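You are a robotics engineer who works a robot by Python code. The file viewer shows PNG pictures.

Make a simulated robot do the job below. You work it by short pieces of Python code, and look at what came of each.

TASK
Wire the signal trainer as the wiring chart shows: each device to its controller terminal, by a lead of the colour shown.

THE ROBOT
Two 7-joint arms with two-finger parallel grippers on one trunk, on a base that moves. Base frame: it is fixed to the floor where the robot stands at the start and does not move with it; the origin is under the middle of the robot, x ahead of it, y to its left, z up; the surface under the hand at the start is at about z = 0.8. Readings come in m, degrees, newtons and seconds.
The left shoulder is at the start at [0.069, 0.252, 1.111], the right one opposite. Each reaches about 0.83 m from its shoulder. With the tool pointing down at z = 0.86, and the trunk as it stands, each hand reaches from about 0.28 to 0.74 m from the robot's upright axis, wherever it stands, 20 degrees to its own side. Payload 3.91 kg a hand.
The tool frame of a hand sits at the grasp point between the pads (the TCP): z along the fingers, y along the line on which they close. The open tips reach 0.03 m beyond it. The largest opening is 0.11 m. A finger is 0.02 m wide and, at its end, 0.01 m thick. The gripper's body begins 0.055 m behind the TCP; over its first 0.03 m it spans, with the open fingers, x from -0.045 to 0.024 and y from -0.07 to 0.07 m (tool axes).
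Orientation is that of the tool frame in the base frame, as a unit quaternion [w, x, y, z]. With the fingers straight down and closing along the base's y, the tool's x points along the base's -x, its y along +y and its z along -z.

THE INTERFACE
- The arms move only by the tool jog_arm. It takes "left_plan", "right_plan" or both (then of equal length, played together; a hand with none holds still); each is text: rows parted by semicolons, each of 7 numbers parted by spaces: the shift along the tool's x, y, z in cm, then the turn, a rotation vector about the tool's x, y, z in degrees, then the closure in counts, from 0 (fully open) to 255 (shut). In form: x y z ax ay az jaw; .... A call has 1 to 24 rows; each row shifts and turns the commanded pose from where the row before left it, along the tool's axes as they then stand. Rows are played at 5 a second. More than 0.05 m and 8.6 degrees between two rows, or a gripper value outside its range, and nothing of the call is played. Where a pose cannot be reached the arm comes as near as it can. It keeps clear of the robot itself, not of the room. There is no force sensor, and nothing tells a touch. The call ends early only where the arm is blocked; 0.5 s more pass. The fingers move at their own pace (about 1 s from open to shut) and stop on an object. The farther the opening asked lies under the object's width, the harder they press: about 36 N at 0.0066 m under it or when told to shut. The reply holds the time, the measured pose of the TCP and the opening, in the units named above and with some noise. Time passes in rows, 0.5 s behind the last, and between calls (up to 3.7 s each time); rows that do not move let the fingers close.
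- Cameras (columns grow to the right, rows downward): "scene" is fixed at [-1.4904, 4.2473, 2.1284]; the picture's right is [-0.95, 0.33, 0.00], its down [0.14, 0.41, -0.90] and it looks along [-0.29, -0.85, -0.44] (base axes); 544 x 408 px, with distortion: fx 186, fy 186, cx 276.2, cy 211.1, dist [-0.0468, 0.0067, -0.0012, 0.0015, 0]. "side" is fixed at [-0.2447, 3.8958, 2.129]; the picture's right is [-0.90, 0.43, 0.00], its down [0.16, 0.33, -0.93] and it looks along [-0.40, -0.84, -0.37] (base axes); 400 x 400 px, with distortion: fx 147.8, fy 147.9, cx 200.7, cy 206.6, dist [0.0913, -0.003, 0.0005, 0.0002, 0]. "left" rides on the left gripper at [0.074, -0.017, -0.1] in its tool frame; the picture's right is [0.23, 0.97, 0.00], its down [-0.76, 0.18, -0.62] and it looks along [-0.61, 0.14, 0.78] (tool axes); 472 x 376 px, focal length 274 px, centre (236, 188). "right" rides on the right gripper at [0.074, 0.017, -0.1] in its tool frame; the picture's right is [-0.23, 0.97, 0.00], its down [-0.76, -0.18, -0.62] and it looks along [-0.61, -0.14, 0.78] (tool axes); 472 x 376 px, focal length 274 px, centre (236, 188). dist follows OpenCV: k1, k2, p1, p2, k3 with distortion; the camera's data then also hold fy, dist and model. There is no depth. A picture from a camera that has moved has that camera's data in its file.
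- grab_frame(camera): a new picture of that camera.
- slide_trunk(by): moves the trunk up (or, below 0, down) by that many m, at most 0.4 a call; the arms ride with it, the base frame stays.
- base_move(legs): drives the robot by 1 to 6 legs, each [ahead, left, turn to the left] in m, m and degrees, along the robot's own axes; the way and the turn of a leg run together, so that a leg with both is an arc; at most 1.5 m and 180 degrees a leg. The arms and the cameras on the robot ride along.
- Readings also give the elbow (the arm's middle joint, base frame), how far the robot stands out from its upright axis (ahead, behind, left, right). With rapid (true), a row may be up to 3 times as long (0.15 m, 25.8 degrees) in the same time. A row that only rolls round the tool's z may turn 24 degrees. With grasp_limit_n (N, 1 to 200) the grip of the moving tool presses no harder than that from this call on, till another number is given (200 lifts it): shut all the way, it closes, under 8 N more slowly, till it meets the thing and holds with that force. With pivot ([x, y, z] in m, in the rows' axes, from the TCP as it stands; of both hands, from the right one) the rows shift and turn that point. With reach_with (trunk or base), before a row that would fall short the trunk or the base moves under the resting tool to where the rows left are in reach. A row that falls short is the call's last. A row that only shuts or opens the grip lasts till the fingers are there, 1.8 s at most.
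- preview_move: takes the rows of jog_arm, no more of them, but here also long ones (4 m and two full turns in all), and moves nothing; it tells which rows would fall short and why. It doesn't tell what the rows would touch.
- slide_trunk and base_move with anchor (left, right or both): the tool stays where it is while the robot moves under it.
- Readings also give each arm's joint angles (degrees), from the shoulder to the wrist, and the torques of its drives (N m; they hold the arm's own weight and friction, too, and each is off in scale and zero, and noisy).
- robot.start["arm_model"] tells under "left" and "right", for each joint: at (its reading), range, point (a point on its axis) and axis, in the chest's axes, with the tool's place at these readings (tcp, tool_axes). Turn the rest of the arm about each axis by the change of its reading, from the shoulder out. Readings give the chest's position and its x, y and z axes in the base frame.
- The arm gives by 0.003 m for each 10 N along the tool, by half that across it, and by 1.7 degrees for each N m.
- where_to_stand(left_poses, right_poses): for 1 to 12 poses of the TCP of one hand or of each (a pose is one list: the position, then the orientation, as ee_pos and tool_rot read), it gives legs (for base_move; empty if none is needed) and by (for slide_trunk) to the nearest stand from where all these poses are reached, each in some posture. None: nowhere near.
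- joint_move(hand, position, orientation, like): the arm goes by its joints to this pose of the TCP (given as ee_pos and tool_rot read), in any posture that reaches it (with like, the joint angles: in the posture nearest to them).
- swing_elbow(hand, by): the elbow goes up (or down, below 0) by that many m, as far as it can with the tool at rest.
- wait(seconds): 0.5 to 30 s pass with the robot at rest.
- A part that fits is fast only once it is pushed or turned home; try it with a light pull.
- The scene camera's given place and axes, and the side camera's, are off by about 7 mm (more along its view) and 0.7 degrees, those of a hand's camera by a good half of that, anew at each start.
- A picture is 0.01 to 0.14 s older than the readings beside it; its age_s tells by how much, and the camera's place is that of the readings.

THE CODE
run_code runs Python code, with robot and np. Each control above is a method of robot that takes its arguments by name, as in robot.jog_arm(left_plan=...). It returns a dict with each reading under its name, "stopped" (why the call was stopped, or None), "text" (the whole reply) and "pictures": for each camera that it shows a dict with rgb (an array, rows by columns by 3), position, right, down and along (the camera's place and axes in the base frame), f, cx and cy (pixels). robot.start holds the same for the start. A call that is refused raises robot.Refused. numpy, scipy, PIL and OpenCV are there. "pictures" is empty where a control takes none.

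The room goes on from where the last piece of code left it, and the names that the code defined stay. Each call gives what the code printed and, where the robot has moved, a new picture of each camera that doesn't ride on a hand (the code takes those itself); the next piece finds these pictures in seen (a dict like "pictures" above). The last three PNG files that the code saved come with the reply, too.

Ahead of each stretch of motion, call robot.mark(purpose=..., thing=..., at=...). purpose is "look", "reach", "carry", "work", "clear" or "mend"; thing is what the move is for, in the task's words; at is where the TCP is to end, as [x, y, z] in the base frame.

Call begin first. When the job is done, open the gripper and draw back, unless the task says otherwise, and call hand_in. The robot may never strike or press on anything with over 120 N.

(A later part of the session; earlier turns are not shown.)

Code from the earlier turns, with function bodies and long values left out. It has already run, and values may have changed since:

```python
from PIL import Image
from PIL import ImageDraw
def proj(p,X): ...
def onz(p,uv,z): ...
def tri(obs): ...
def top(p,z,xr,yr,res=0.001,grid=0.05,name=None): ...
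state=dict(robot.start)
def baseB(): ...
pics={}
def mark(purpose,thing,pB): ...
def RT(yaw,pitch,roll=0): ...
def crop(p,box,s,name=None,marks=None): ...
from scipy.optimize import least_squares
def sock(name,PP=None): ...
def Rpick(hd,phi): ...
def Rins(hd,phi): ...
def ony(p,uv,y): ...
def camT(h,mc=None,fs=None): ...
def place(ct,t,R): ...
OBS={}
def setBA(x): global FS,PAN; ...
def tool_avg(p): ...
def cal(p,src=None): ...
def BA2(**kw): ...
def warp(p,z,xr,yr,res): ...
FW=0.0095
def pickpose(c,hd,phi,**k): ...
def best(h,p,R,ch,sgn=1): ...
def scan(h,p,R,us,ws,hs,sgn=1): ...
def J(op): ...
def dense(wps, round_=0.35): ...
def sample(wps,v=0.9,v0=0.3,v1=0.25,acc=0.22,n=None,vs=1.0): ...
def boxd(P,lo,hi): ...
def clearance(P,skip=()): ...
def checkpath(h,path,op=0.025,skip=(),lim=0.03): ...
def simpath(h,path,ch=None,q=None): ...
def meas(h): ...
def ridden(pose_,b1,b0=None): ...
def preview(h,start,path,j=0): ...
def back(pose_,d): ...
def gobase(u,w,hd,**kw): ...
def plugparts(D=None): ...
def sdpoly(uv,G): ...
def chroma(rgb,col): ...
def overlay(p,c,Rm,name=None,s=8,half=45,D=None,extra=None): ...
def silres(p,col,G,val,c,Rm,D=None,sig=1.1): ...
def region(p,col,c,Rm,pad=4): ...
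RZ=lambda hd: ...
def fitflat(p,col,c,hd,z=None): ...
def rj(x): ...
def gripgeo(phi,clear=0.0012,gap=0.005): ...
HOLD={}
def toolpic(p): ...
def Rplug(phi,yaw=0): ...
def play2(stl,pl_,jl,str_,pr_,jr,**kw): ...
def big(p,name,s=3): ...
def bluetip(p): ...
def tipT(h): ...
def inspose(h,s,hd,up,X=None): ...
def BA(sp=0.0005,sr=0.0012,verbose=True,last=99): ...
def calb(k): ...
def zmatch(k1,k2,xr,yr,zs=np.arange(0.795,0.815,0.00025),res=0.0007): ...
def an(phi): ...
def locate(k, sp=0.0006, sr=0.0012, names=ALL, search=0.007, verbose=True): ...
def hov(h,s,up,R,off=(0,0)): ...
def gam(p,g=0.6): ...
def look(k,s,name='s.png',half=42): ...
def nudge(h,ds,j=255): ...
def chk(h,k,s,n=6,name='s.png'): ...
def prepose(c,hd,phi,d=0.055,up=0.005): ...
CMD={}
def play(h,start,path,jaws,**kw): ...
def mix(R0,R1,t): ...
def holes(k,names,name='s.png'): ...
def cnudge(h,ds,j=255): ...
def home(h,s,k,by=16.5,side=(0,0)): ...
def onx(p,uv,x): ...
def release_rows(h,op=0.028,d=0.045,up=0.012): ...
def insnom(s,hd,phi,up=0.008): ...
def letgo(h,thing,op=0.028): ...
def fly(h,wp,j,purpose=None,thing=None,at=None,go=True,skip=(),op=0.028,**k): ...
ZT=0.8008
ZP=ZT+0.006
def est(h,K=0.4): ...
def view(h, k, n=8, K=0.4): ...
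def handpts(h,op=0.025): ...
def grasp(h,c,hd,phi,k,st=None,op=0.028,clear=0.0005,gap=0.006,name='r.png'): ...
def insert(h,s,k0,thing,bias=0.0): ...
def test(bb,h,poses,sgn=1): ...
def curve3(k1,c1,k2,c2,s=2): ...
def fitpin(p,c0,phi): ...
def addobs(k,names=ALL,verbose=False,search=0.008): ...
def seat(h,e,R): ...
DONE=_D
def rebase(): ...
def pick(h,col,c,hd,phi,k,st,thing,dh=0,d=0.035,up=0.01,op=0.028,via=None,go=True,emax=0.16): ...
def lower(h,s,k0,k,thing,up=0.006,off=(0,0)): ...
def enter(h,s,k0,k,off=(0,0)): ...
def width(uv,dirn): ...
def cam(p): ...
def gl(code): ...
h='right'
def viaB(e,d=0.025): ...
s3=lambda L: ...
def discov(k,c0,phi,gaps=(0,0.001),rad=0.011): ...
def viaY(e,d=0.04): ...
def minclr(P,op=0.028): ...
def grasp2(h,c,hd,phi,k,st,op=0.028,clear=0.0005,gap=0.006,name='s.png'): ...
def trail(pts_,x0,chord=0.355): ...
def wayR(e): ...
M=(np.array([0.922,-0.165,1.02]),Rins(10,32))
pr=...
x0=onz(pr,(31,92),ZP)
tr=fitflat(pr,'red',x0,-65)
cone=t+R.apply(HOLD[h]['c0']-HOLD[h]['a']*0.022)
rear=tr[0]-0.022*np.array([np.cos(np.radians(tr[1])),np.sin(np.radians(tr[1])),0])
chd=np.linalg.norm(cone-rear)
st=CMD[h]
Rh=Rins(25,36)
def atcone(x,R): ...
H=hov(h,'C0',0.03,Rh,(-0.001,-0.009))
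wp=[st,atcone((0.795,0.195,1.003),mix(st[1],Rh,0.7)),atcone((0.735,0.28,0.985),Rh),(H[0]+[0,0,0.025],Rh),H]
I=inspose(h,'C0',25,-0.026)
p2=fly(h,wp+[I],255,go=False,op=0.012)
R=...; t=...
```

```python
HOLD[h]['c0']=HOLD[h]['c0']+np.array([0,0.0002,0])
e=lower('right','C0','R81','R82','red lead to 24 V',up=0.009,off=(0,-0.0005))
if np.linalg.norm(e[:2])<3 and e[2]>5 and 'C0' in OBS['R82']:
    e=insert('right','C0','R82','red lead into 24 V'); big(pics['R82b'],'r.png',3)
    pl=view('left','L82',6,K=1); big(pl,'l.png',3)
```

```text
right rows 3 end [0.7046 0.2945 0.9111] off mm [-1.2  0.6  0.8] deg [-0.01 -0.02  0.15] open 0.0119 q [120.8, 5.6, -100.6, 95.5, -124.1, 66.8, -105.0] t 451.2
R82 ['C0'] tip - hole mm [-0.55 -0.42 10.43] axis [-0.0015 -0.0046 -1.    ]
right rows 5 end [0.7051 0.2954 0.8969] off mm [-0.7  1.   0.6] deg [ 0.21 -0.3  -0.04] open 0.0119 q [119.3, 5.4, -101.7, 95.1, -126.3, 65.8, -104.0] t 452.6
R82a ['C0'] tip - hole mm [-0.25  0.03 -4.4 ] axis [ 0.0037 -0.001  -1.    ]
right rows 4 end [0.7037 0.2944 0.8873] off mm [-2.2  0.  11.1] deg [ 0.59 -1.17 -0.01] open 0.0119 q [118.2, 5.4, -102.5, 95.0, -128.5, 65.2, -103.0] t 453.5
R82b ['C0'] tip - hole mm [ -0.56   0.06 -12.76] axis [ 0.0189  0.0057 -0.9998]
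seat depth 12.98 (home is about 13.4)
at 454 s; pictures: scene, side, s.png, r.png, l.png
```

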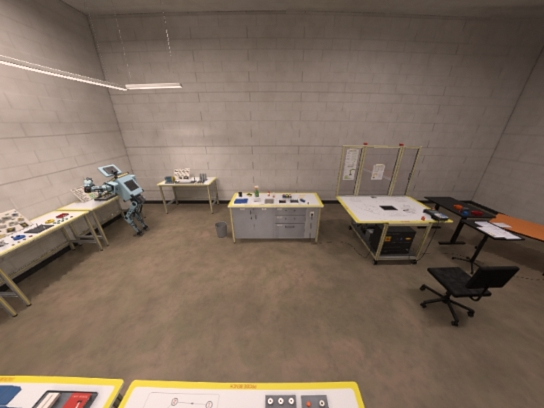

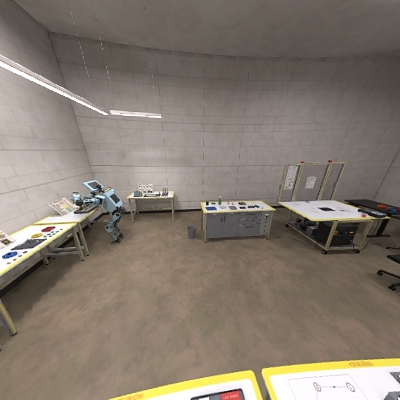

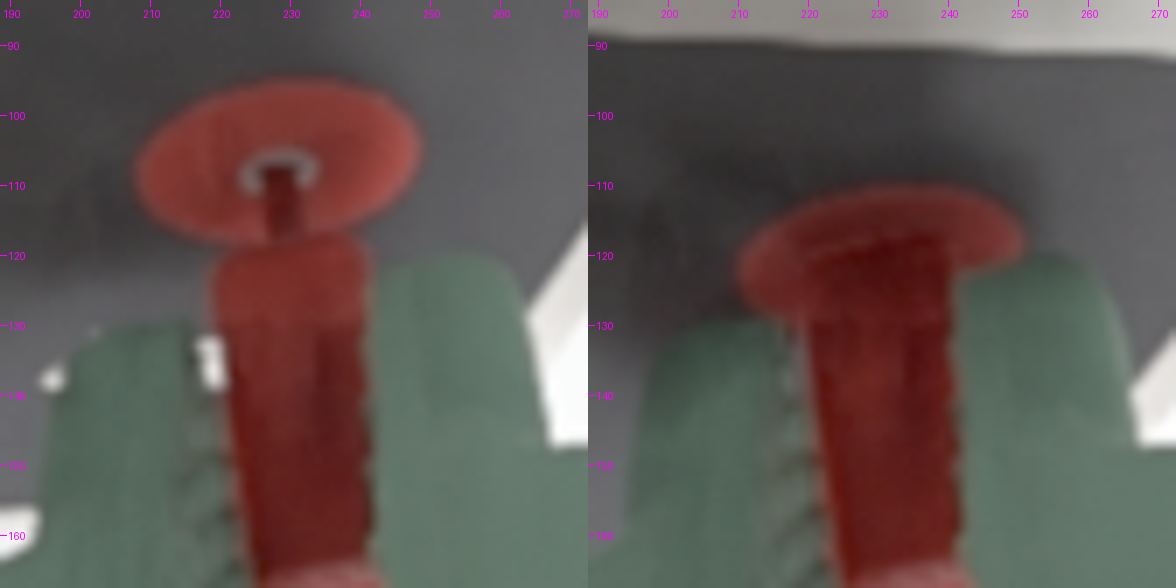

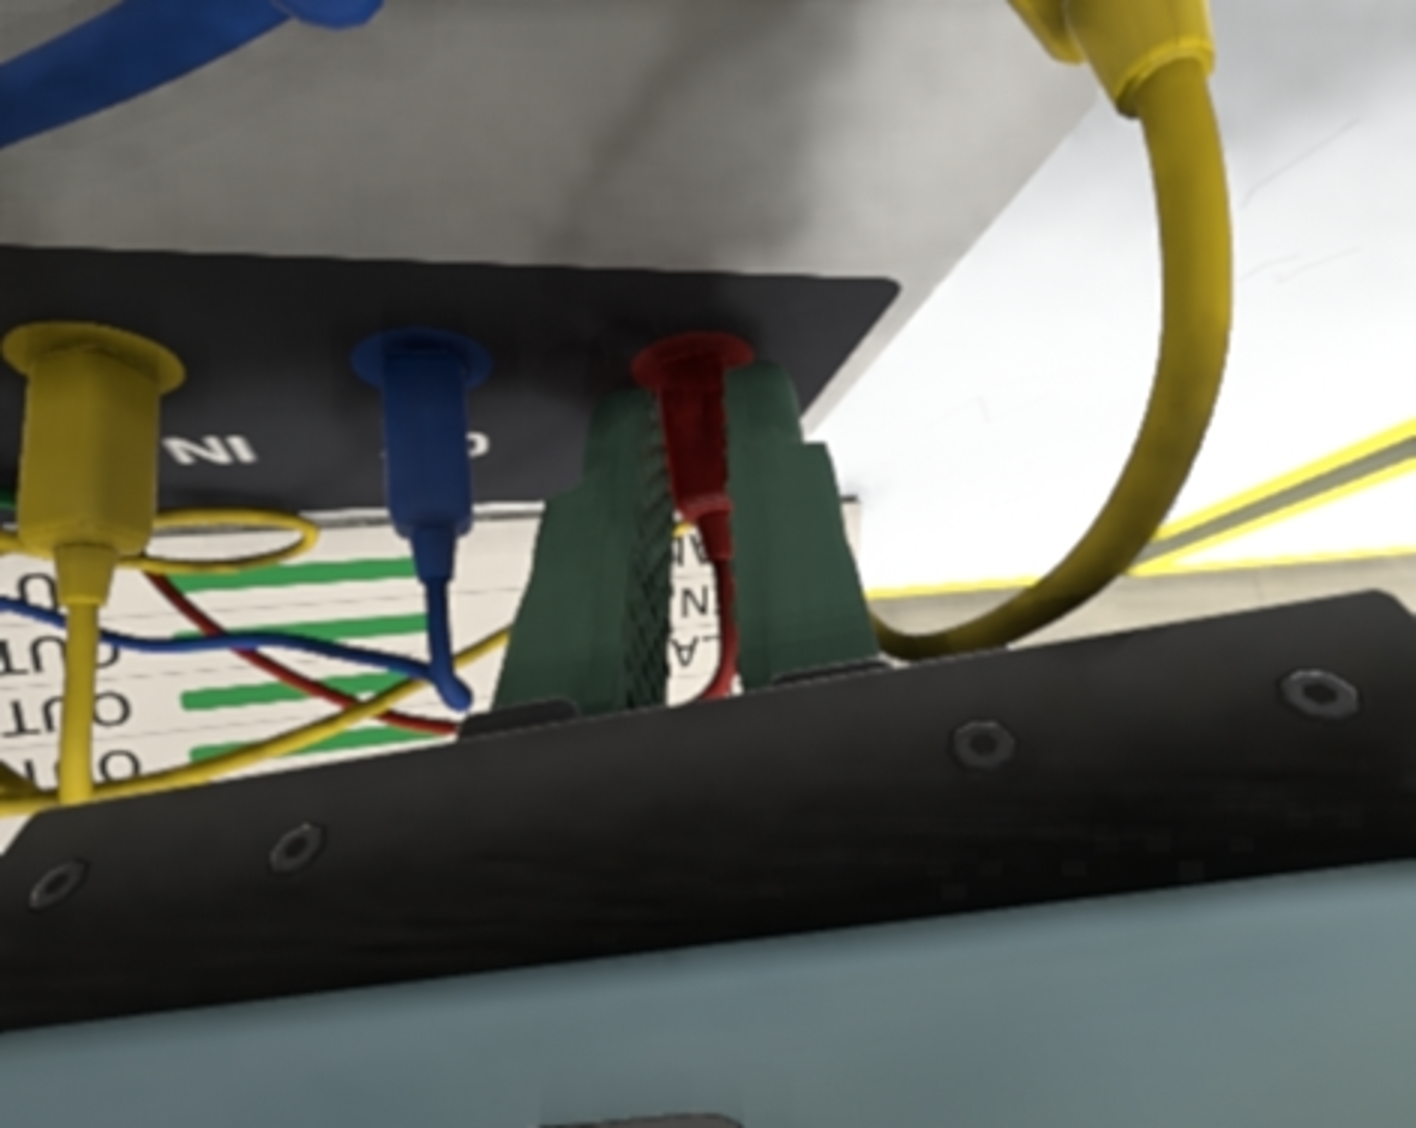

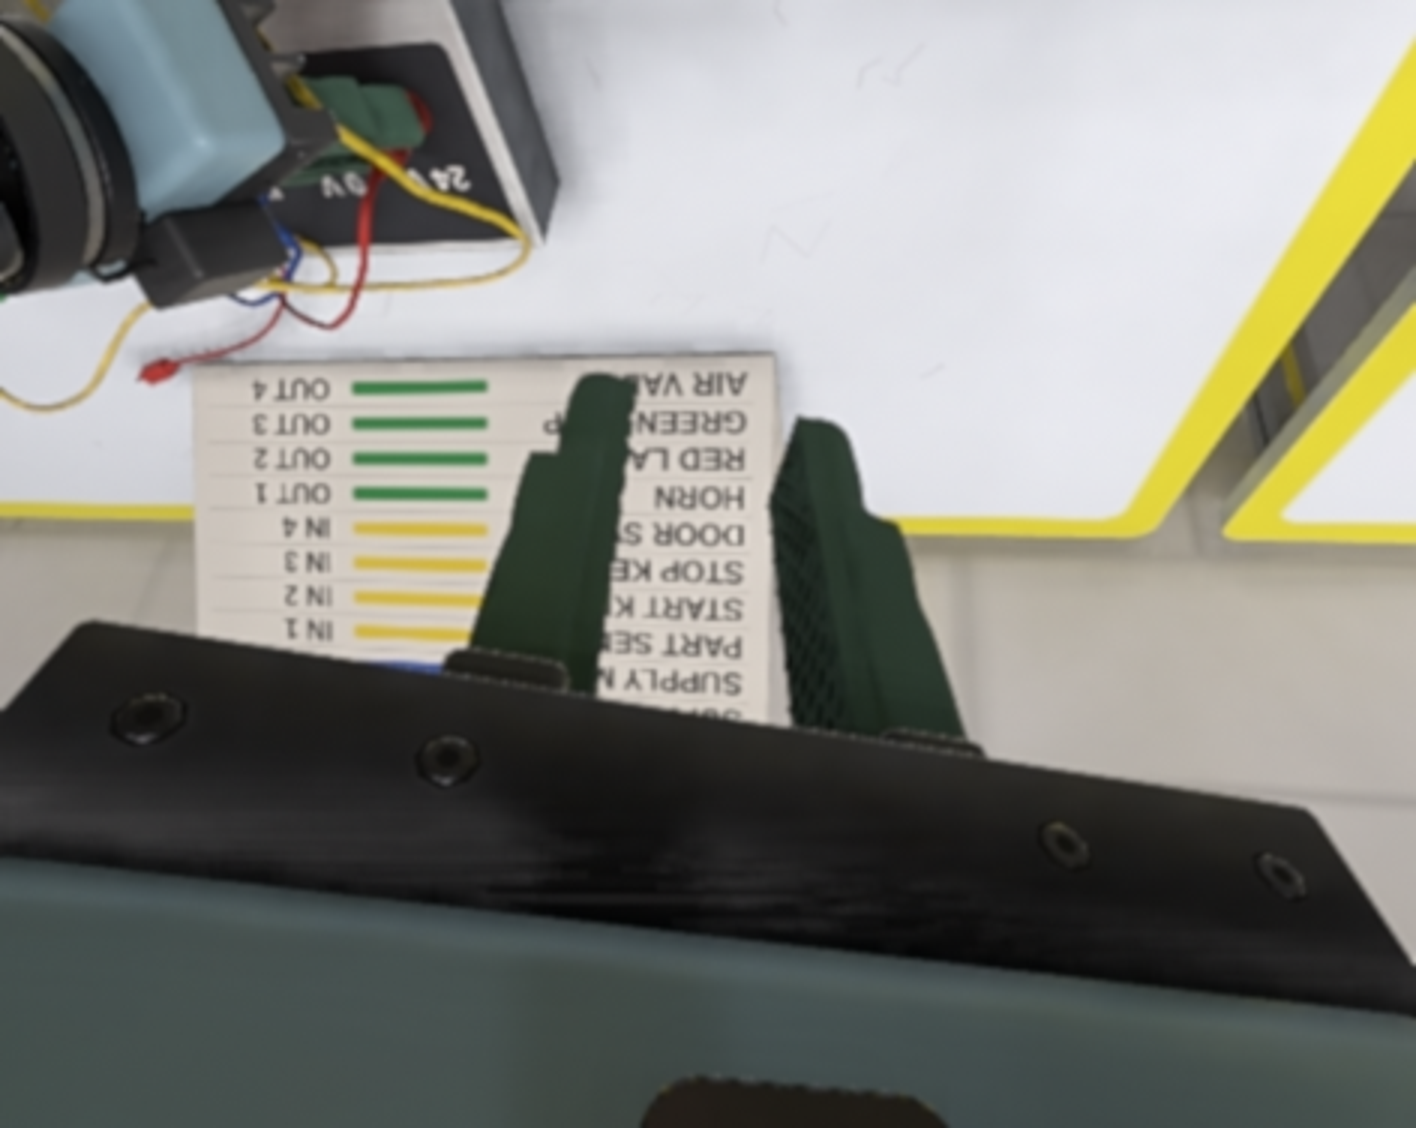

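```python
Image.fromarray(np.hstack([discov('R82b',HOLD[h]['c0'],36,rad=0.0116),discov('R82a',HOLD[h]['c0'],36,gaps=(0.009,0.010),rad=0.0116)])).save('s.png')
x0=onz(pl,(52.5,123.3),ZP); tr=fitflat(pl,'red',x0,-65); print(x0,tr)
top(pl,ZP,(0.78,1.0),(-0.12,0.25),res=0.0004,name='l.png')
print([onz(pl,np.array(uv)/3-1/3,ZT).round(3) for uv in[(194,366),(773,354)]])
bb=tuple(baseB())
for ph in (46,50,54,58):
    for dh in (0,-8): test(bb,h,[((ph,dh),pickpose(tr[0],tr[1]+dh,ph))])
test(bb,h,[((ph,hd_),insnom('D3',hd_,ph,-0.014)) for ph in(48,54) for hd_ in(-15,-5,5)])
```

```text
[ 0.9337 -0.0091  0.8068] (array([ 0.9344, -0.0099,  0.8068]), np.float64(-69.10524067961428), np.float64(0.0936274808701389))
[array([0.936, 0.016, 0.801]), array([0.935, 0.441, 0.801])]
(np.float64(0.17003031919288517), np.float64(0.19846685001572825), np.float64(0.0))
    (46, 0) None finger-bench 1mm@0, finger-chart 2mm@0, body-chart 4mm@0
(np.float64(0.17003031919288517), np.float64(0.19846685001572825), np.float64(0.0))
    (46, -8) None finger-bench 1mm@0, finger-chart -1mm@0, body-chart -7mm@0
(np.float64(0.17003031919288517), np.float64(0.19846685001572825), np.float64(0.0))
    (50, 0) None finger-bench 1mm@0, finger-chart 2mm@0, body-chart 6mm@0
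(np.float64(0.17003031919288517), np.float64(0.19846685001572825), np.float64(0.0))
    (50, -8) None finger-bench 1mm@0, finger-chart 0mm@0, body-chart -4mm@0
(np.float64(0.17003031919288517), np.float64(0.19846685001572825), np.float64(0.0))
    (54, 0) None finger-bench 1mm@0, finger-chart 2mm@0, body-chart 9mm@0
(np.float64(0.17003031919288517), np.float64(0.19846685001572825), np.float64(0.0))
    (54, -8) None finger-bench 1mm@0, finger-chart 1mm@0, body-chart -1mm@0
(np.float64(0.17003031919288517), np.float64(0.19846685001572825), np.float64(0.0))
    (58, 0) None finger-bench 1mm@0, finger-chart 2mm@0, body-chart 11mm@0
(np.float64(0.17003031919288517), np.float64(0.19846685001572825), np.float64(0.0))
    (58, -8) None finger-bench 1mm@0, finger-chart 2mm@0, body-chart 1mm@0
(np.float64(0.17003031919288517), np.float64(0.19846685001572825), np.float64(0.0))
    (48, -15) (20, [134, 0, -121, 123, -126, 93, -36]) finger-panel 5mm@0, finger-plugs 12mm@0
    (48, -5) (15, [133, 5, -121, 128, -135, 91, -43]) finger-panel 5mm@0, finger-plugs 15mm@0
    (48, 5) (11, [130, 12, -121, 132, -144, 88, -53]) finger-panel 5mm@0, finger-plugs 15mm@0
    (54, -15) (18, [135, -4, -125, 124, -128, 97, -30]) finger-panel 5mm@0, finger-plugs 12mm@0
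    (54, -5) (15, [134, 1, -126, 129, -138, 94, -37]) finger-panel 5mm@0, finger-plugs 15mm@0
    (54, 5) (10, [132, 8, -126, 133, -149, 91, -45]) finger-panel 5mm@0, finger-plugs 15mm@0
at 454 s; pictures: s.png, l.png
```

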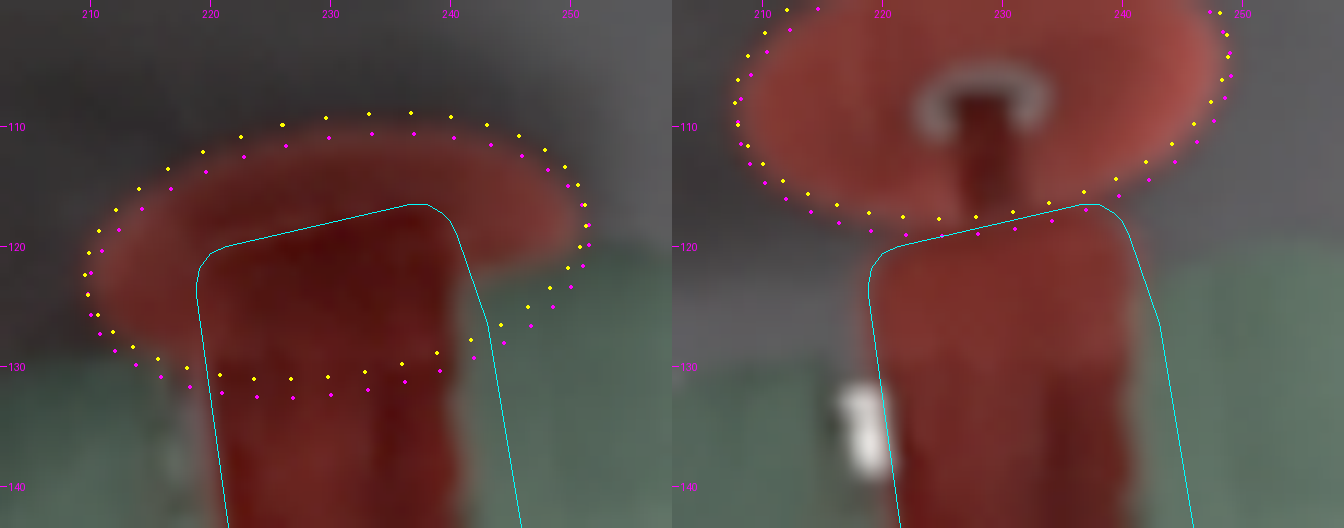

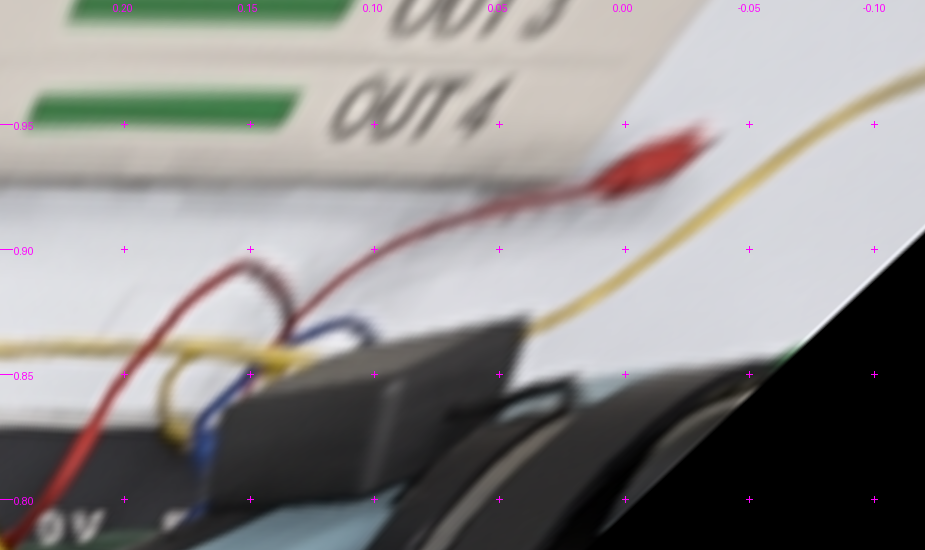

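```python
DONE['C0']='red'
obs_=[('R80',(361/2-.25,52/2-.25)),('R68',(222/2-.25,316/2-.25)),('R74',(123/2-.25,373/2-.25)),('R63',(164/2-.25,172/2-.25)),('L82',(194/3-.33,366/3-.33)),('R67',(1297/3-.33,247/3-.33))]
cn=tri([(calb(k),uv) for k,uv in obs_]); print(cn)
cn=np.array(cn[0] if isinstance(cn,tuple) else cn)
for k,uv in obs_: print(k,(proj(calb(k),cn)-uv).round(1))
# the chart's right edge
edge=[('R80',(387/2,270/2)),('R68',(0,57/2)),('R74',(0,272/2)),('R63',(88/2,0)),('L82',(198/3,630/3)),('R67',(1416/3,30/3))]
def res_(x):
    d_=np.array([np.cos(x[0]),x[1],np.sin(x[0])]); o=[]
    for k,uv in edge:
        a_,b_=proj(calb(k),np.array([cn,cn+0.05*d_])); n_=(b_-a_)/np.linalg.norm(b_-a_); v_=np.array(uv)-a_; o.append(n_[0]*v_[1]-n_[1]*v_[0])
    return o
s_=least_squares(res_,[0.9,0]); print(np.degrees(s_.x[0]),s_.x[1],np.round(s_.fun,1))
Image.fromarray(np.hstack([np.array(crop(pics['R68'],(60,110,150,190),7)),np.array(crop(pics['R74'],(15,140,105,220),7))])).save('s.png')
```

```text
(array([0.9294, 0.0234, 0.804 ]), [array([-0. ,  1.3]), array([ 0.6, -0.7]), array([-2.8,  1.1]), array([ 0., -0.]), array([ 0.3, -0.9]), array([-0.4,  1.1])])
R80 [-0.   1.3]
R68 [ 0.6 -0.7]
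R74 [-2.8  1.1]
R63 [ 0. -0.]
L82 [ 0.3 -0.9]
R67 [-0.4  1.1]
61.10294066195505 0.021576616183452597 [  4.1   6.    5.7 -11.5   0.9 -82. ]
at 454 s; pictures: s.png
```

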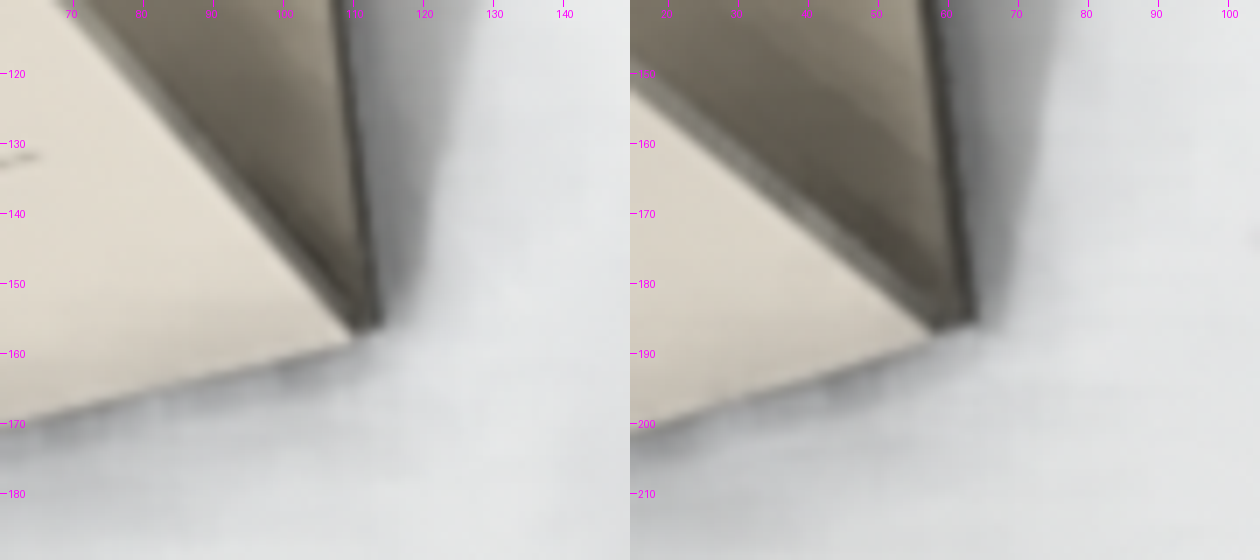

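```python
edge=edge[:5]; s_=least_squares(res_,[0.9,0]); print(np.degrees(s_.x[0]),s_.x[1],np.round(s_.fun,1)); sl=s_.x[0]
def densehand(op):
    F=[(x,y*(op/2+t_),z) for x in np.linspace(-FW,FW,5) for y in(-1,1) for z in np.linspace(0.03,-0.055,18) for t_ in(0,np.interp(-z,[-0.03,-0.025,-0.015,0.02,0.055],[0.005,0.01,0.011,0.018,0.02]))]
    Bd=[(x,y,z) for x in np.linspace(-0.045,0.024,8) for y in np.linspace(-0.056,0.056,12) for z in np.linspace(-0.055,-0.12,6)]
    Bx=[(x,y,z) for x in(-0.07,-0.05) for y in(-0.03,0,0.03) for z in(-0.085,-0.11,-0.14)]
    return dict(finger=np.array(F),body=np.array(Bd),box=np.array(Bx),wrist=handpts(h)['wrist'],cam=handpts(h)['cam'])
def chartd(P):
    e_=np.array([np.cos(sl),0,np.sin(sl)]); nn=np.array([-e_[2],0,e_[0]]); Q=P-cn; Q=np.stack([Q@e_,Q[:,1],Q@nn],1); return boxd(Q,[-0.005,-0.001,-0.15],[0.33,0.43,0]).min()
def rep(P,op):
    o=[]
    for k,v in densehand(op).items():
        Q=P[0]+P[1].apply(v); c_=clearance(Q); c_['chart']=chartd(Q)
        o+=['%s-%s %.0f'%(k,ob,d_*1000) for ob,d_ in c_.items() if d_<0.03 and not(k=='finger' and ob=='bench')]
    return ', '.join(o)
print(FW)
for ph in (44,50,56):
    for dh in (0,8,15):
        print(ph,dh,rep(pickpose(tr[0],tr[1]+dh,ph),0.024),'| pre',rep(prepose(tr[0],tr[1]+dh,ph,0.025,0.02),0.024))
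for ph in(44,50): print(ph); scan('right',*pickpose(tr[0],tr[1]+10,ph),(0.17,0.2,0.23,0.26),(0.1,0.15,0.2,0.25),(0,))
for ph,hd_ in((44,-10),(50,-15)): print('D3',ph); scan('right',*insnom('D3',hd_,ph,-0.014),(0.17,0.2,0.23,0.26),(0.1,0.15,0.2,0.25),(0,))
```

```text
63.038598176838825 -0.026174111958805705 [-1.1  2.6  5.  -8.9 -5.2]
0.0095
44 0 finger-chart -6, body-chart -8, box-chart 27 | pre finger-chart 3, body-chart 14
44 8 finger-chart -3, body-chart 5 | pre finger-chart 7, body-chart 30
44 15 finger-chart -1, body-chart 14 | pre finger-chart 11
50 0 finger-chart -5, body-chart -5 | pre finger-chart 4, body-chart 18
50 8 finger-chart -2, body-chart 5 | pre finger-chart 8, body-chart 30
50 15 finger-chart -1, body-chart 12 | pre finger-chart 11
56 0 finger-chart -4, body-chart -3 | pre finger-chart 5, body-chart 20
56 8 finger-chart -2, body-chart 3 | pre finger-chart 8, body-chart 27
56 15 finger-chart -1, body-chart 8 | pre finger-chart 11
44
      w:  0.10  0.15  0.20  0.25
   0 0.17     -     -     -    -4
   0 0.20     -    -4    20    29
   0 0.23     9    21    29    31
   0 0.26    17    24    25    27
50
      w:  0.10  0.15  0.20  0.25
   0 0.17     -     -     -     -
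   0 0.20     -    -3    19    27
   0 0.23    11    23    30    32
   0 0.26    19    26    27    29
D3 44
      w:  0.10  0.15  0.20  0.25
   0 0.17    13    20    18    11
   0 0.20    11    17    14     7
   0 0.23     8    14    10     3
   0 0.26     5    10     7     -
D3 50
      w:  0.10  0.15  0.20  0.25
   0 0.17     8    15    20    12
   0 0.20     6    12    16     8
   0 0.23     3     8    13     5
   0 0.26     0     5    10     2
at 454 s; pictures: none, as the robot has not moved
```

```python
ed={'R80':[(361/2,54/2),(374/2,160/2),(387/2,265/2)],'R68':[(110,158.5),(68,111),(0,30)],'R74':[(58,187.5),(15,153),(0,140)],'R75':[(66/3,360/3),(163/3,783/3)],'L82':[(194/3,370/3),(198/3,630/3)],'R67':[(1298/3,245/3),(1416/3,35/3)],'L78':[(417/3,255/3),(416/3,660/3)]}
def res2(x):
    c_=np.array([x[0],x[1],0.805]); d_=np.array([np.cos(x[2]),x[3],np.sin(x[2])]); o=[]
    for k,L in ed.items():
        a_,b_=proj(calb(k),np.array([c_,c_+0.03*d_])); n_=(b_-a_)/np.linalg.norm(b_-a_)
        for uv in L: v_=np.array(uv)-0.3-a_; o.append(n_[0]*v_[1]-n_[1]*v_[0])
    return np.array(o)
s_=least_squares(res2,[0.929,0.023,0.9,0],loss='soft_l1'); print(s_.x,np.degrees(s_.x[2]),s_.fun.round(1))
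ims_=[]
for k in ('R80','R68','R74','R63'):
    im_=Image.fromarray(pics[k]['rgb']).resize((708,564)); d_=ImageDraw.Draw(im_)
    for a_,col in((s_.x[2],(255,0,255)),(np.radians(50.8),(0,0,255))):
        for t_ in np.arange(0,0.15,0.01):
            x,y=(proj(calb(k),np.array([s_.x[0],s_.x[1],0.805])+t_*np.array([np.cos(a_),0,np.sin(a_)]))+0.5)*1.5; d_.ellipse([x-2,y-2,x+2,y+2],fill=col)
    ims_.append(np.array(im_))
Image.fromarray(np.vstack([np.hstack(ims_[:2]),np.hstack(ims_[2:])])).save('l.png')
```

```text
[ 0.9301  0.0243  1.053  -0.0123] 60.33117402570057 [  0.9   1.3   1.6  -1.   -1.8  -0.4   0.6   0.3   1.   -0.1   0.1   0.7  -0.1  -1.  -80.2   0.4  -0.6]
at 454 s; pictures: l.png
```

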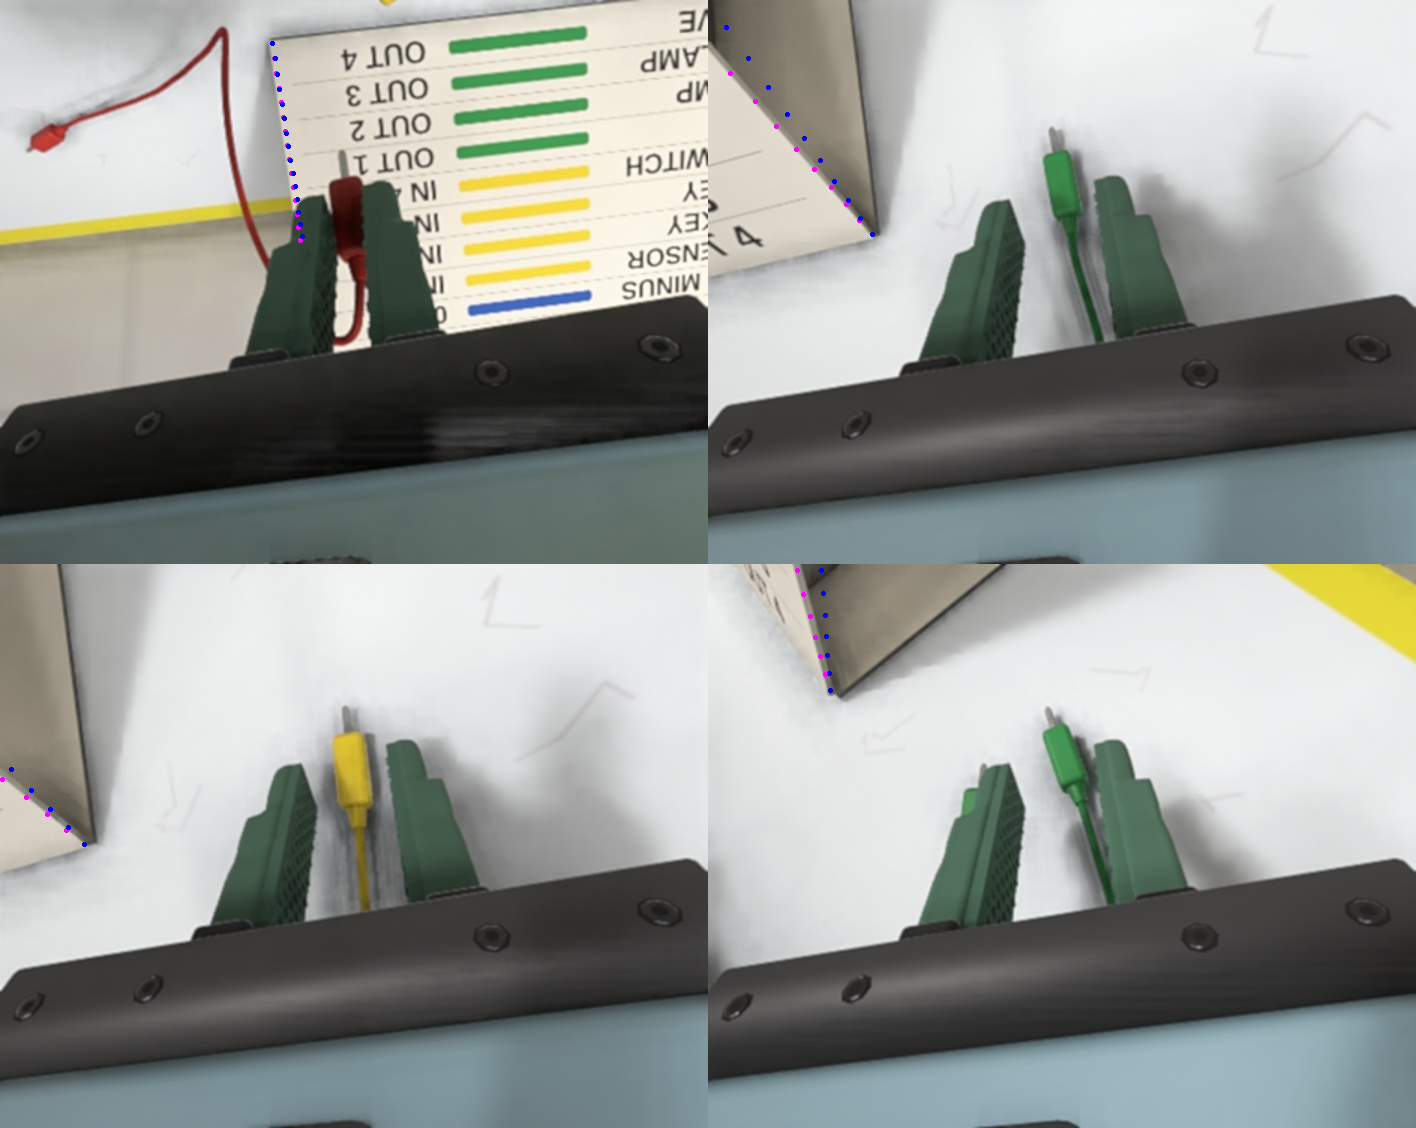

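```python
sl=np.radians(60.3); cn=np.array([0.9297,0.0233,0.805])
def mc(P,op):
    o={}
    for k,v in densehand(op).items():
        Q=P[0]+P[1].apply(v); c_=clearance(Q); c_['chart']=chartd(Q)
        o.update({k+'-'+ob:d_ for ob,d_ in c_.items() if not(k=='finger' and ob=='bench')})
    k=min(o,key=o.get); return round(o[k]*1000,1),k
cT,hT=tr[0],tr[1]
for ph in (42,50,58,66):
    for dh,op_ in ((8,0.021),(15,0.024),(25,0.028)):
        print(ph,dh,[mc(pickpose(cT,hT+dh,ph,gap=g_),op_) for g_ in(0.005,-0.002,-0.008)])
for c_,hd_ in [((0.915,-0.02),-55),((0.915,-0.03),-50),((0.905,-0.01),-60),((0.91,-0.025),-55)]:
    X_=np.array([*c_,ZP]); print(c_,hd_,'chord %.3f'%np.linalg.norm(X_-0.022*np.array([np.cos(np.radians(hd_)),np.sin(np.radians(hd_)),0])-sock('C0')-[0,0,0.036]),[mc(pickpose(X_,hd_,ph),0.026) for ph in(46,50,54)])
print('now %.3f'%np.linalg.norm(cT-0.022*np.array([np.cos(np.radians(hT)),np.sin(np.radians(hT)),0])-sock('C0')-[0,0,0.036]))
for ph in(50,58): print(ph); scan('right',*pickpose(cT,hT+15,ph,gap=-0.008),(0.19,0.205,0.22),(0.18,0.2,0.22,0.25),(0,))
```

```text
42 8 [(np.float64(-2.4), 'finger-chart'), (np.float64(-1.4), 'finger-chart'), (np.float64(-1.4), 'finger-chart')]
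42 15 [(np.float64(-0.7), 'finger-chart'), (np.float64(-1.4), 'finger-chart'), (np.float64(-0.8), 'finger-chart')]
42 25 [(np.float64(0.1), 'finger-chart'), (np.float64(-0.7), 'finger-chart'), (np.float64(-0.3), 'finger-chart')]
50 8 [(np.float64(-1.4), 'finger-chart'), (np.float64(-0.4), 'finger-chart'), (np.float64(0.1), 'finger-chart')]
50 15 [(np.float64(-0.2), 'finger-chart'), (np.float64(-0.6), 'finger-chart'), (np.float64(1.0), 'finger-chart')]
50 25 [(np.float64(0.4), 'finger-chart'), (np.float64(0.0), 'finger-chart'), (np.float64(0.9), 'finger-chart')]
58 8 [(np.float64(0.2), 'finger-chart'), (np.float64(0.7), 'finger-chart'), (np.float64(0.9), 'body-chart')]
58 15 [(np.float64(0.5), 'finger-chart'), (np.float64(1.2), 'finger-chart'), (np.float64(2.2), 'finger-chart')]
58 25 [(np.float64(1.2), 'finger-chart'), (np.float64(0.9), 'finger-chart'), (np.float64(2.5), 'finger-chart')]
66 8 [(np.float64(0.4), 'finger-chart'), (np.float64(0.4), 'body-chart'), (np.float64(-1.4), 'body-chart')]
66 15 [(np.float64(0.3), 'finger-chart'), (np.float64(2.3), 'finger-chart'), (np.float64(-0.1), 'body-chart')]
66 25 [(np.float64(1.0), 'finger-chart'), (np.float64(2.5), 'finger-chart'), (np.float64(3.0), 'finger-chart')]
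(0.915, -0.02) -55 chord 0.362 [(np.float64(15.7), 'finger-chart'), (np.float64(16.2), 'finger-chart'), (np.float64(16.7), 'finger-chart')]
(0.915, -0.03) -50 chord 0.371 [(np.float64(13.6), 'box-panel'), (np.float64(20.8), 'body-panel'), (np.float64(24.8), 'body-panel')]
(0.905, -0.01) -60 chord 0.349 [(np.float64(14.7), 'body-panel'), (np.float64(15.2), 'finger-chart'), (np.float64(15.3), 'finger-chart')]
(0.91, -0.025) -55 chord 0.364 [(np.float64(14.5), 'body-panel'), (np.float64(19.7), 'body-panel'), (np.float64(23.2), 'finger-chart')]
now 0.365
50
      w:  0.18  0.20  0.22  0.25
   0 0.19    12    17    21    25
   0 0.20    24    28    30    33
   0 0.22    29    32    35    37
58
      w:  0.18  0.20  0.22  0.25
   0 0.19     2    10    14    19
   0 0.20    20    24    26    29
   0 0.22    30    33    35    37
at 454 s; pictures: none, as the robot has not moved
```

```python
def nudgepose(c,hd,ph,s,z=0.002):
    # lowest fingertip edge s metres beyond the plug's axis, z over the bench
    R=Rpick(hd+90,ph); f_=np.array([np.cos(np.radians(hd+90)),np.sin(np.radians(hd+90)),0])
    X_=np.array([c[0],c[1],ZT+z])+s*f_; return X_-R.apply([-FW,0,0.03]),R
for ph in (65,72,80):
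    for hd_ in (hT,hT-10):
        N0=nudgepose(cT,hd_,ph,0.018); N1=nudgepose(cT,hd_,ph,-0.014); print(ph,round(hd_),mc(N0,0.01),mc(N1,0.01))
    scan('right',*nudgepose(cT,hT,ph,0.018),(0.19,0.205,0.22),(0.18,0.2,0.22,0.25),(0,))
c1_=cT-0.025*np.array([np.cos(np.radians(hT+90)),np.sin(np.radians(hT+90)),0]); print(c1_)
for ph in (46,50):
    print([mc(pickpose(c1_,hT+dh,ph),0.026) for dh in(0,10)]); scan('right',*pickpose(c1_,hT+8,ph),(0.19,0.205,0.22),(0.18,0.2,0.22,0.25),(0,))
```

```text
65 -69 (np.float64(6.4), 'finger-chart') (np.float64(18.4), 'finger-chart')
65 -79 (np.float64(8.7), 'finger-chart') (np.float64(17.4), 'finger-chart')
      w:  0.18  0.20  0.22  0.25
   0 0.19    24    25    25    25
   0 0.20    33    34    34    34
   0 0.22    41    41    41    41
72 -69 (np.float64(4.5), 'finger-chart') (np.float64(17.5), 'finger-chart')
72 -79 (np.float64(7.1), 'finger-chart') (np.float64(17.0), 'finger-chart')
      w:  0.18  0.20  0.22  0.25
   0 0.19    -4    -3    -2    -3
   0 0.20    18    19    20    19
   0 0.22    29    30    30    30
80 -69 (np.float64(1.9), 'finger-chart') (np.float64(16.8), 'finger-chart')
80 -79 (np.float64(4.3), 'finger-chart') (np.float64(16.4), 'finger-chart')
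      w:  0.18  0.20  0.22  0.25
   0 0.19     -     -     -     -
   0 0.20     -     -     -     -
   0 0.22    -1     3     5     5
[ 0.911  -0.0188  0.8068]
[(np.float64(13.7), 'finger-chart'), (np.float64(16.6), 'finger-chart')]
      w:  0.18  0.20  0.22  0.25
   0 0.19    23    26    30    33
   0 0.20    26    29    30    31
   0 0.22    27    27    28    29
[(np.float64(14.5), 'finger-chart'), (np.float64(17.1), 'finger-chart')]
      w:  0.18  0.20  0.22  0.25
   0 0.19    23    27    30    33
   0 0.20    28    30    31    32
   0 0.22    28    28    29    30
at 454 s; pictures: none, as the robot has not moved
```

```python
st,pre,pj,e,b=release_rows(h)
M=(np.array([0.845,-0.005,1.0]),RT(-150,-25)); b0=baseB(); b1=(0.205,0.21,0); Mr=ridden(M,b1,b0)
print('plug in picture',proj(place(camT(h),*Mr),cT),'corner',proj(place(camT(h),*Mr),cn),mc(Mr,0.028))
def wayR(e):
    b=back(e,0.04); b=(b[0]+[0,0,0.02],b[1])
    return [e,b,(b[0]+[0.005,-0.01,0.06],mix(b[1],RT(-60,5),0.05)),(np.array([0.75,0.14,1.05]),RT(-60,5)),M]
p1=fly(h,wayR(e),J(0.028),go=False)
if preview(h,e,p1,J(0.028)).startswith('every'):
    e,b=letgo(h,'red lead in 24 V')
    fly(h,wayR(e),J(0.028),'reach','free plug of the red lead',at=nudgepose(cT,hT,65,0.016)[0])
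    gobase(*b1)
    pr=view('right','R83',8,K=1); pl=view('left','L83',6,K=1); big(pr,'r.png',3); big(pl,'l.png',2); CMD[h]=pics['R83']['ba']; print(CMD[h][0])
    print(fitflat(pr,'red',cT,hT),fitflat(pl,'red',cT,hT))
```

```text
plug in picture [280.7614  96.9669] corner [250.1148  91.8433] (np.float64(106.3), 'finger-chart')
29 rows; finger-plugs 15mm@0 ; err 0.000 margin 22 jump 6 elbowz 1.12 q [126, 35, -92, 75, -90, 69, 11] ; every row is in reach
right rows 2 end [0.7042 0.2942 0.8855] off mm [-1.6 -0.1 -1.3] deg [ 0.15 -0.21 -0.06] open 0.0277 q [118.3, 5.3, -102.4, 94.7, -127.3, 65.3, -103.6] t 454.3
29 rows; finger-plugs 15mm@0 ; err 0.000 margin 22 jump 6 elbowz 1.12 q [126, 36, -92, 76, -90, 69, 11] ; every row is in reach
right rows 29 end [ 0.8419 -0.0068  0.9976] off mm [-3.1 -1.8 -2.4] deg [ 0.35  0.02 -0.36] open 0.0277 q [118.0, 35.8, -79.9, 76.7, -97.3, 74.8, 11.3] t 460.9
base [0.209 0.21  0.3  ] stands [0.72, 0.298, 0.609, 0.496] t 462.3
[0.878  0.0058 0.9981]
(array([ 0.9322, -0.0076,  0.8068]), np.float64(-70.36565729225073), np.float64(0.05863444194480555)) (array([ 0.9319, -0.0073,  0.8068]), np.float64(-69.7652012784826), np.float64(0.09149432624095662))
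at 462 s; pictures: scene, side, r.png, l.png
```

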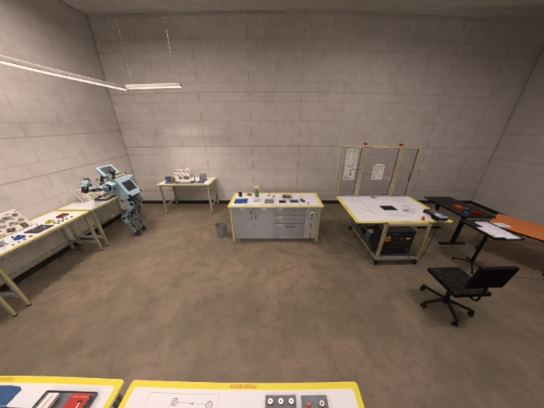

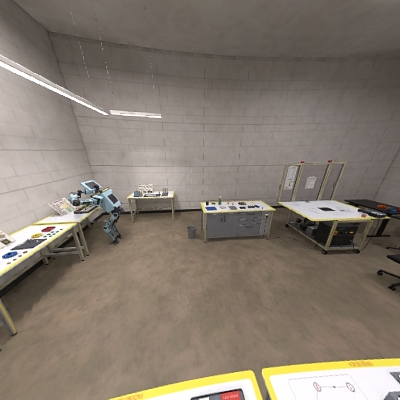

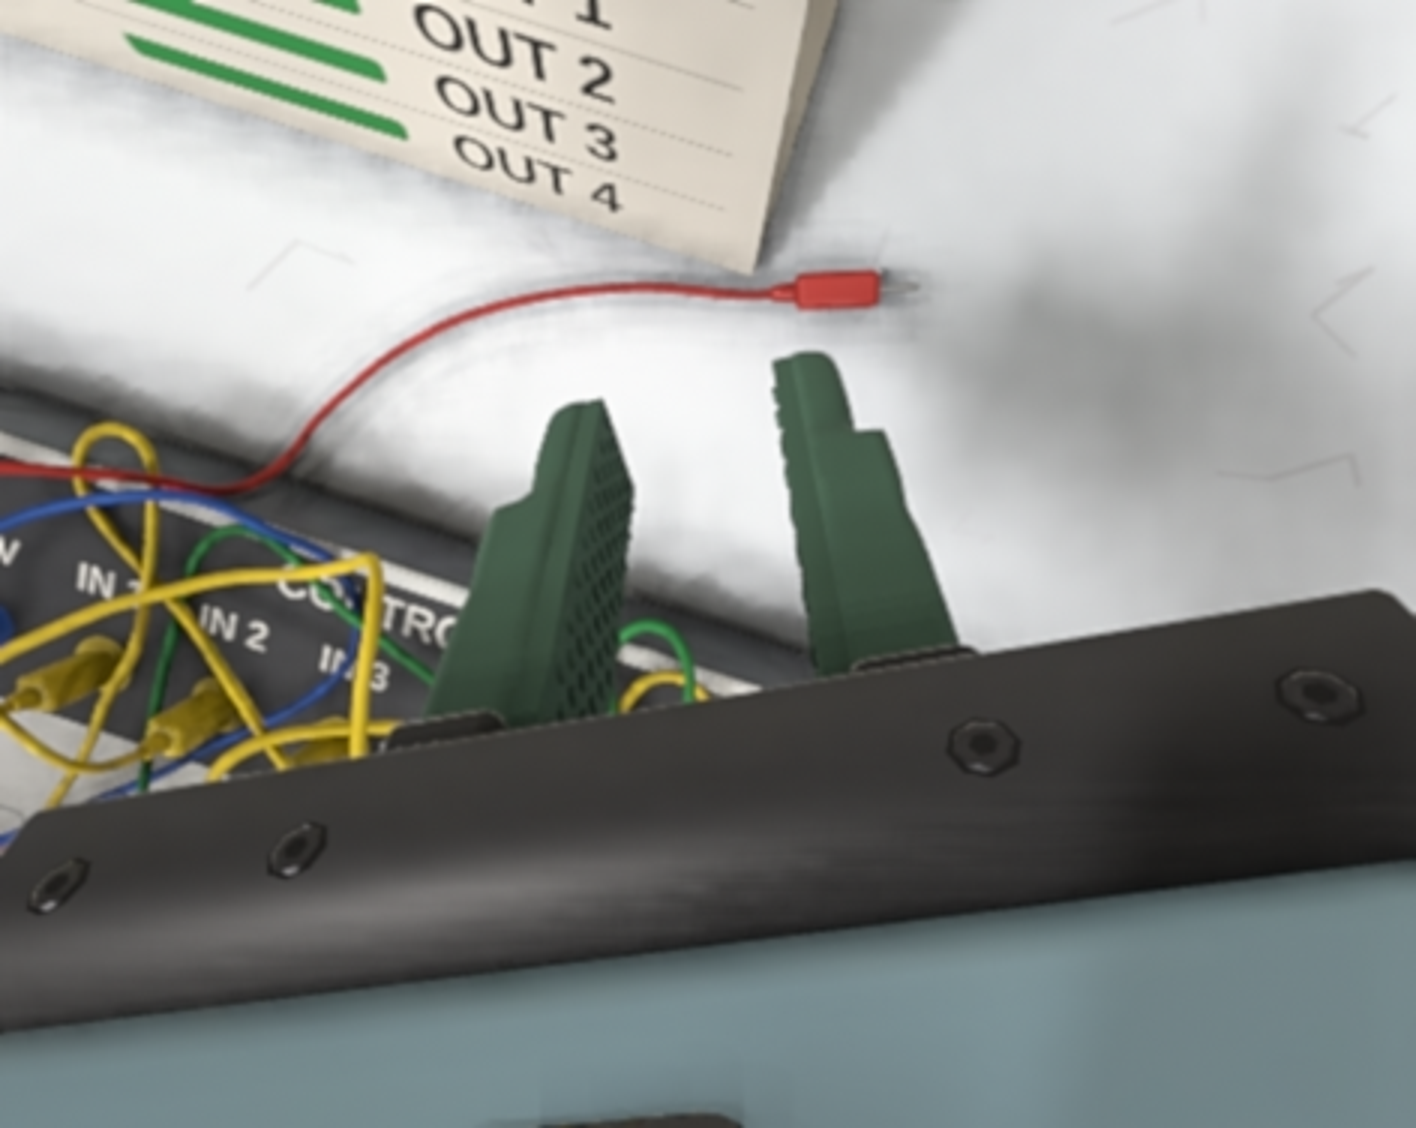

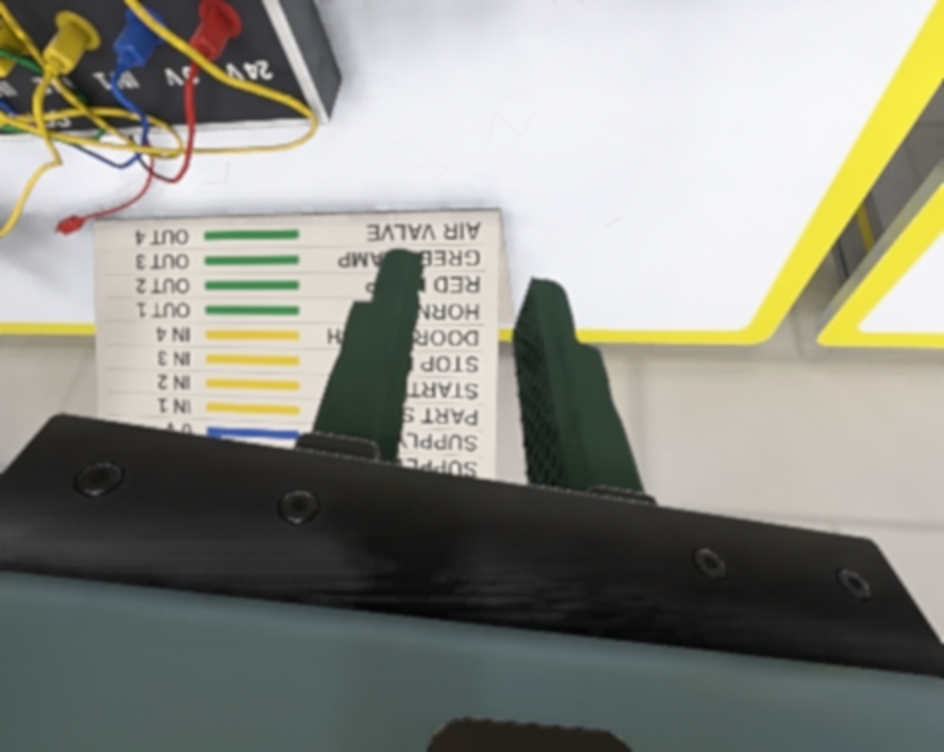

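```python
cT,hT,_=fitflat(pr,'red',cT,hT); ax=np.array([np.cos(np.radians(hT)),np.sin(np.radians(hT)),0]); fw=np.array([-ax[1],ax[0],0])
cN=cT+0.003*ax; N0=nudgepose(cN,hT,65,0.016,0.003); N1=nudgepose(cN,hT,65,-0.016,0.003); c1_=cT-0.0265*fw
st=CMD[h]; wpA=[st,(N0[0]+[-0.012,-0.008,0.06],N0[1]),(N0[0]+[0,0,0.02],N0[1]),N0]
pA,_=sample(wpA,v=0.7,v0=0.3,v1=0.1,acc=0.15); pB,_=sample([N0,N1],v=0.14,v0=0.08,v1=0.06,acc=0.06)
PG=prepose(c1_,hT+8,50,0.03,0.015)
wpC=[N1,(N1[0]+0.004*fw+[0,0,0.02],N1[1]),(np.array([0.895,-0.015,0.915]),mix(N1[1],PG[1],0.15)),(PG[0]+[0,0,0.05],mix(N1[1],PG[1],0.93)),PG]
pC,_=sample(wpC,v=0.8,v0=0.15,v1=0.15,acc=0.2)
print(len(pA),len(pB),len(pC),min(mc(P_,0.006) for P_ in pA[3:]+pB),min(mc(P_,0.026) for P_ in pC[3:]),mc(pickpose(c1_,hT+8,50),0.026))
pv=preview(h,st,pA+pB+pC+[pickpose(c1_,hT+8,50)],J(0.006)); print(pv, simpath(h,pA+pB+pC)[1])
if pv.startswith('every') and min(mc(P_,0.006) for P_ in pA[3:]+pB)[0]>6:
    mark('work','free plug of the red lead, drawn clear of the chart',N1[0]); play(h,st,pA+pB,J(0.006))
    pl=view('left','L84',4,K=1); pr=view('right','R84',4,K=0.5)
    mark('reach','free plug of the red lead',pickpose(c1_,hT+8,50)[0]); play(h,N1,pC,[J(0.006)]*2+[J(0.026)]*(len(pC)-2))
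    pr=view('right','R85',8,K=0.5); c2,hd2,e_=fitflat(pr,'red',c1_,hT); print(c2,hd2,e_); overlay(pr,c2,RZ(hd2),'s.png',s=5,half=55); big(pr,'r.png',2); big(pics['R84'],'l.png',2)
```

```text
9 6 17 (np.float64(10.0), 'finger-chart') (np.float64(32.5), 'finger-chart') (np.float64(17.6), 'finger-chart')
every row is in reach err 0.000 margin 24 jump 10 elbowz 1.05 q [115, 10, -106, 56, -121, 90, 113]
right rows 15 end [ 0.9147 -0.0171  0.8344] off mm [ 0.4  0.1 -0.6] deg [-0.04 -0.2   0.18] open 0.0056 q [105.6, 31.1, -84.0, 64.3, -106.6, 59.8, 15.4] t 465.6
right rows 17 end [0.8908 0.016  0.8686] off mm [ 0.6 -0.1 -0.4] deg [ 0.19  0.16 -0.18] open 0.0255 q [109.5, 11.1, -89.9, 56.6, -134.6, 96.6, 108.4] t 469.4
[ 0.9066 -0.0191  0.8068] -80.86890949871385 0.14151567882945806
at 469 s; pictures: scene, side, s.png, r.png, l.png
```

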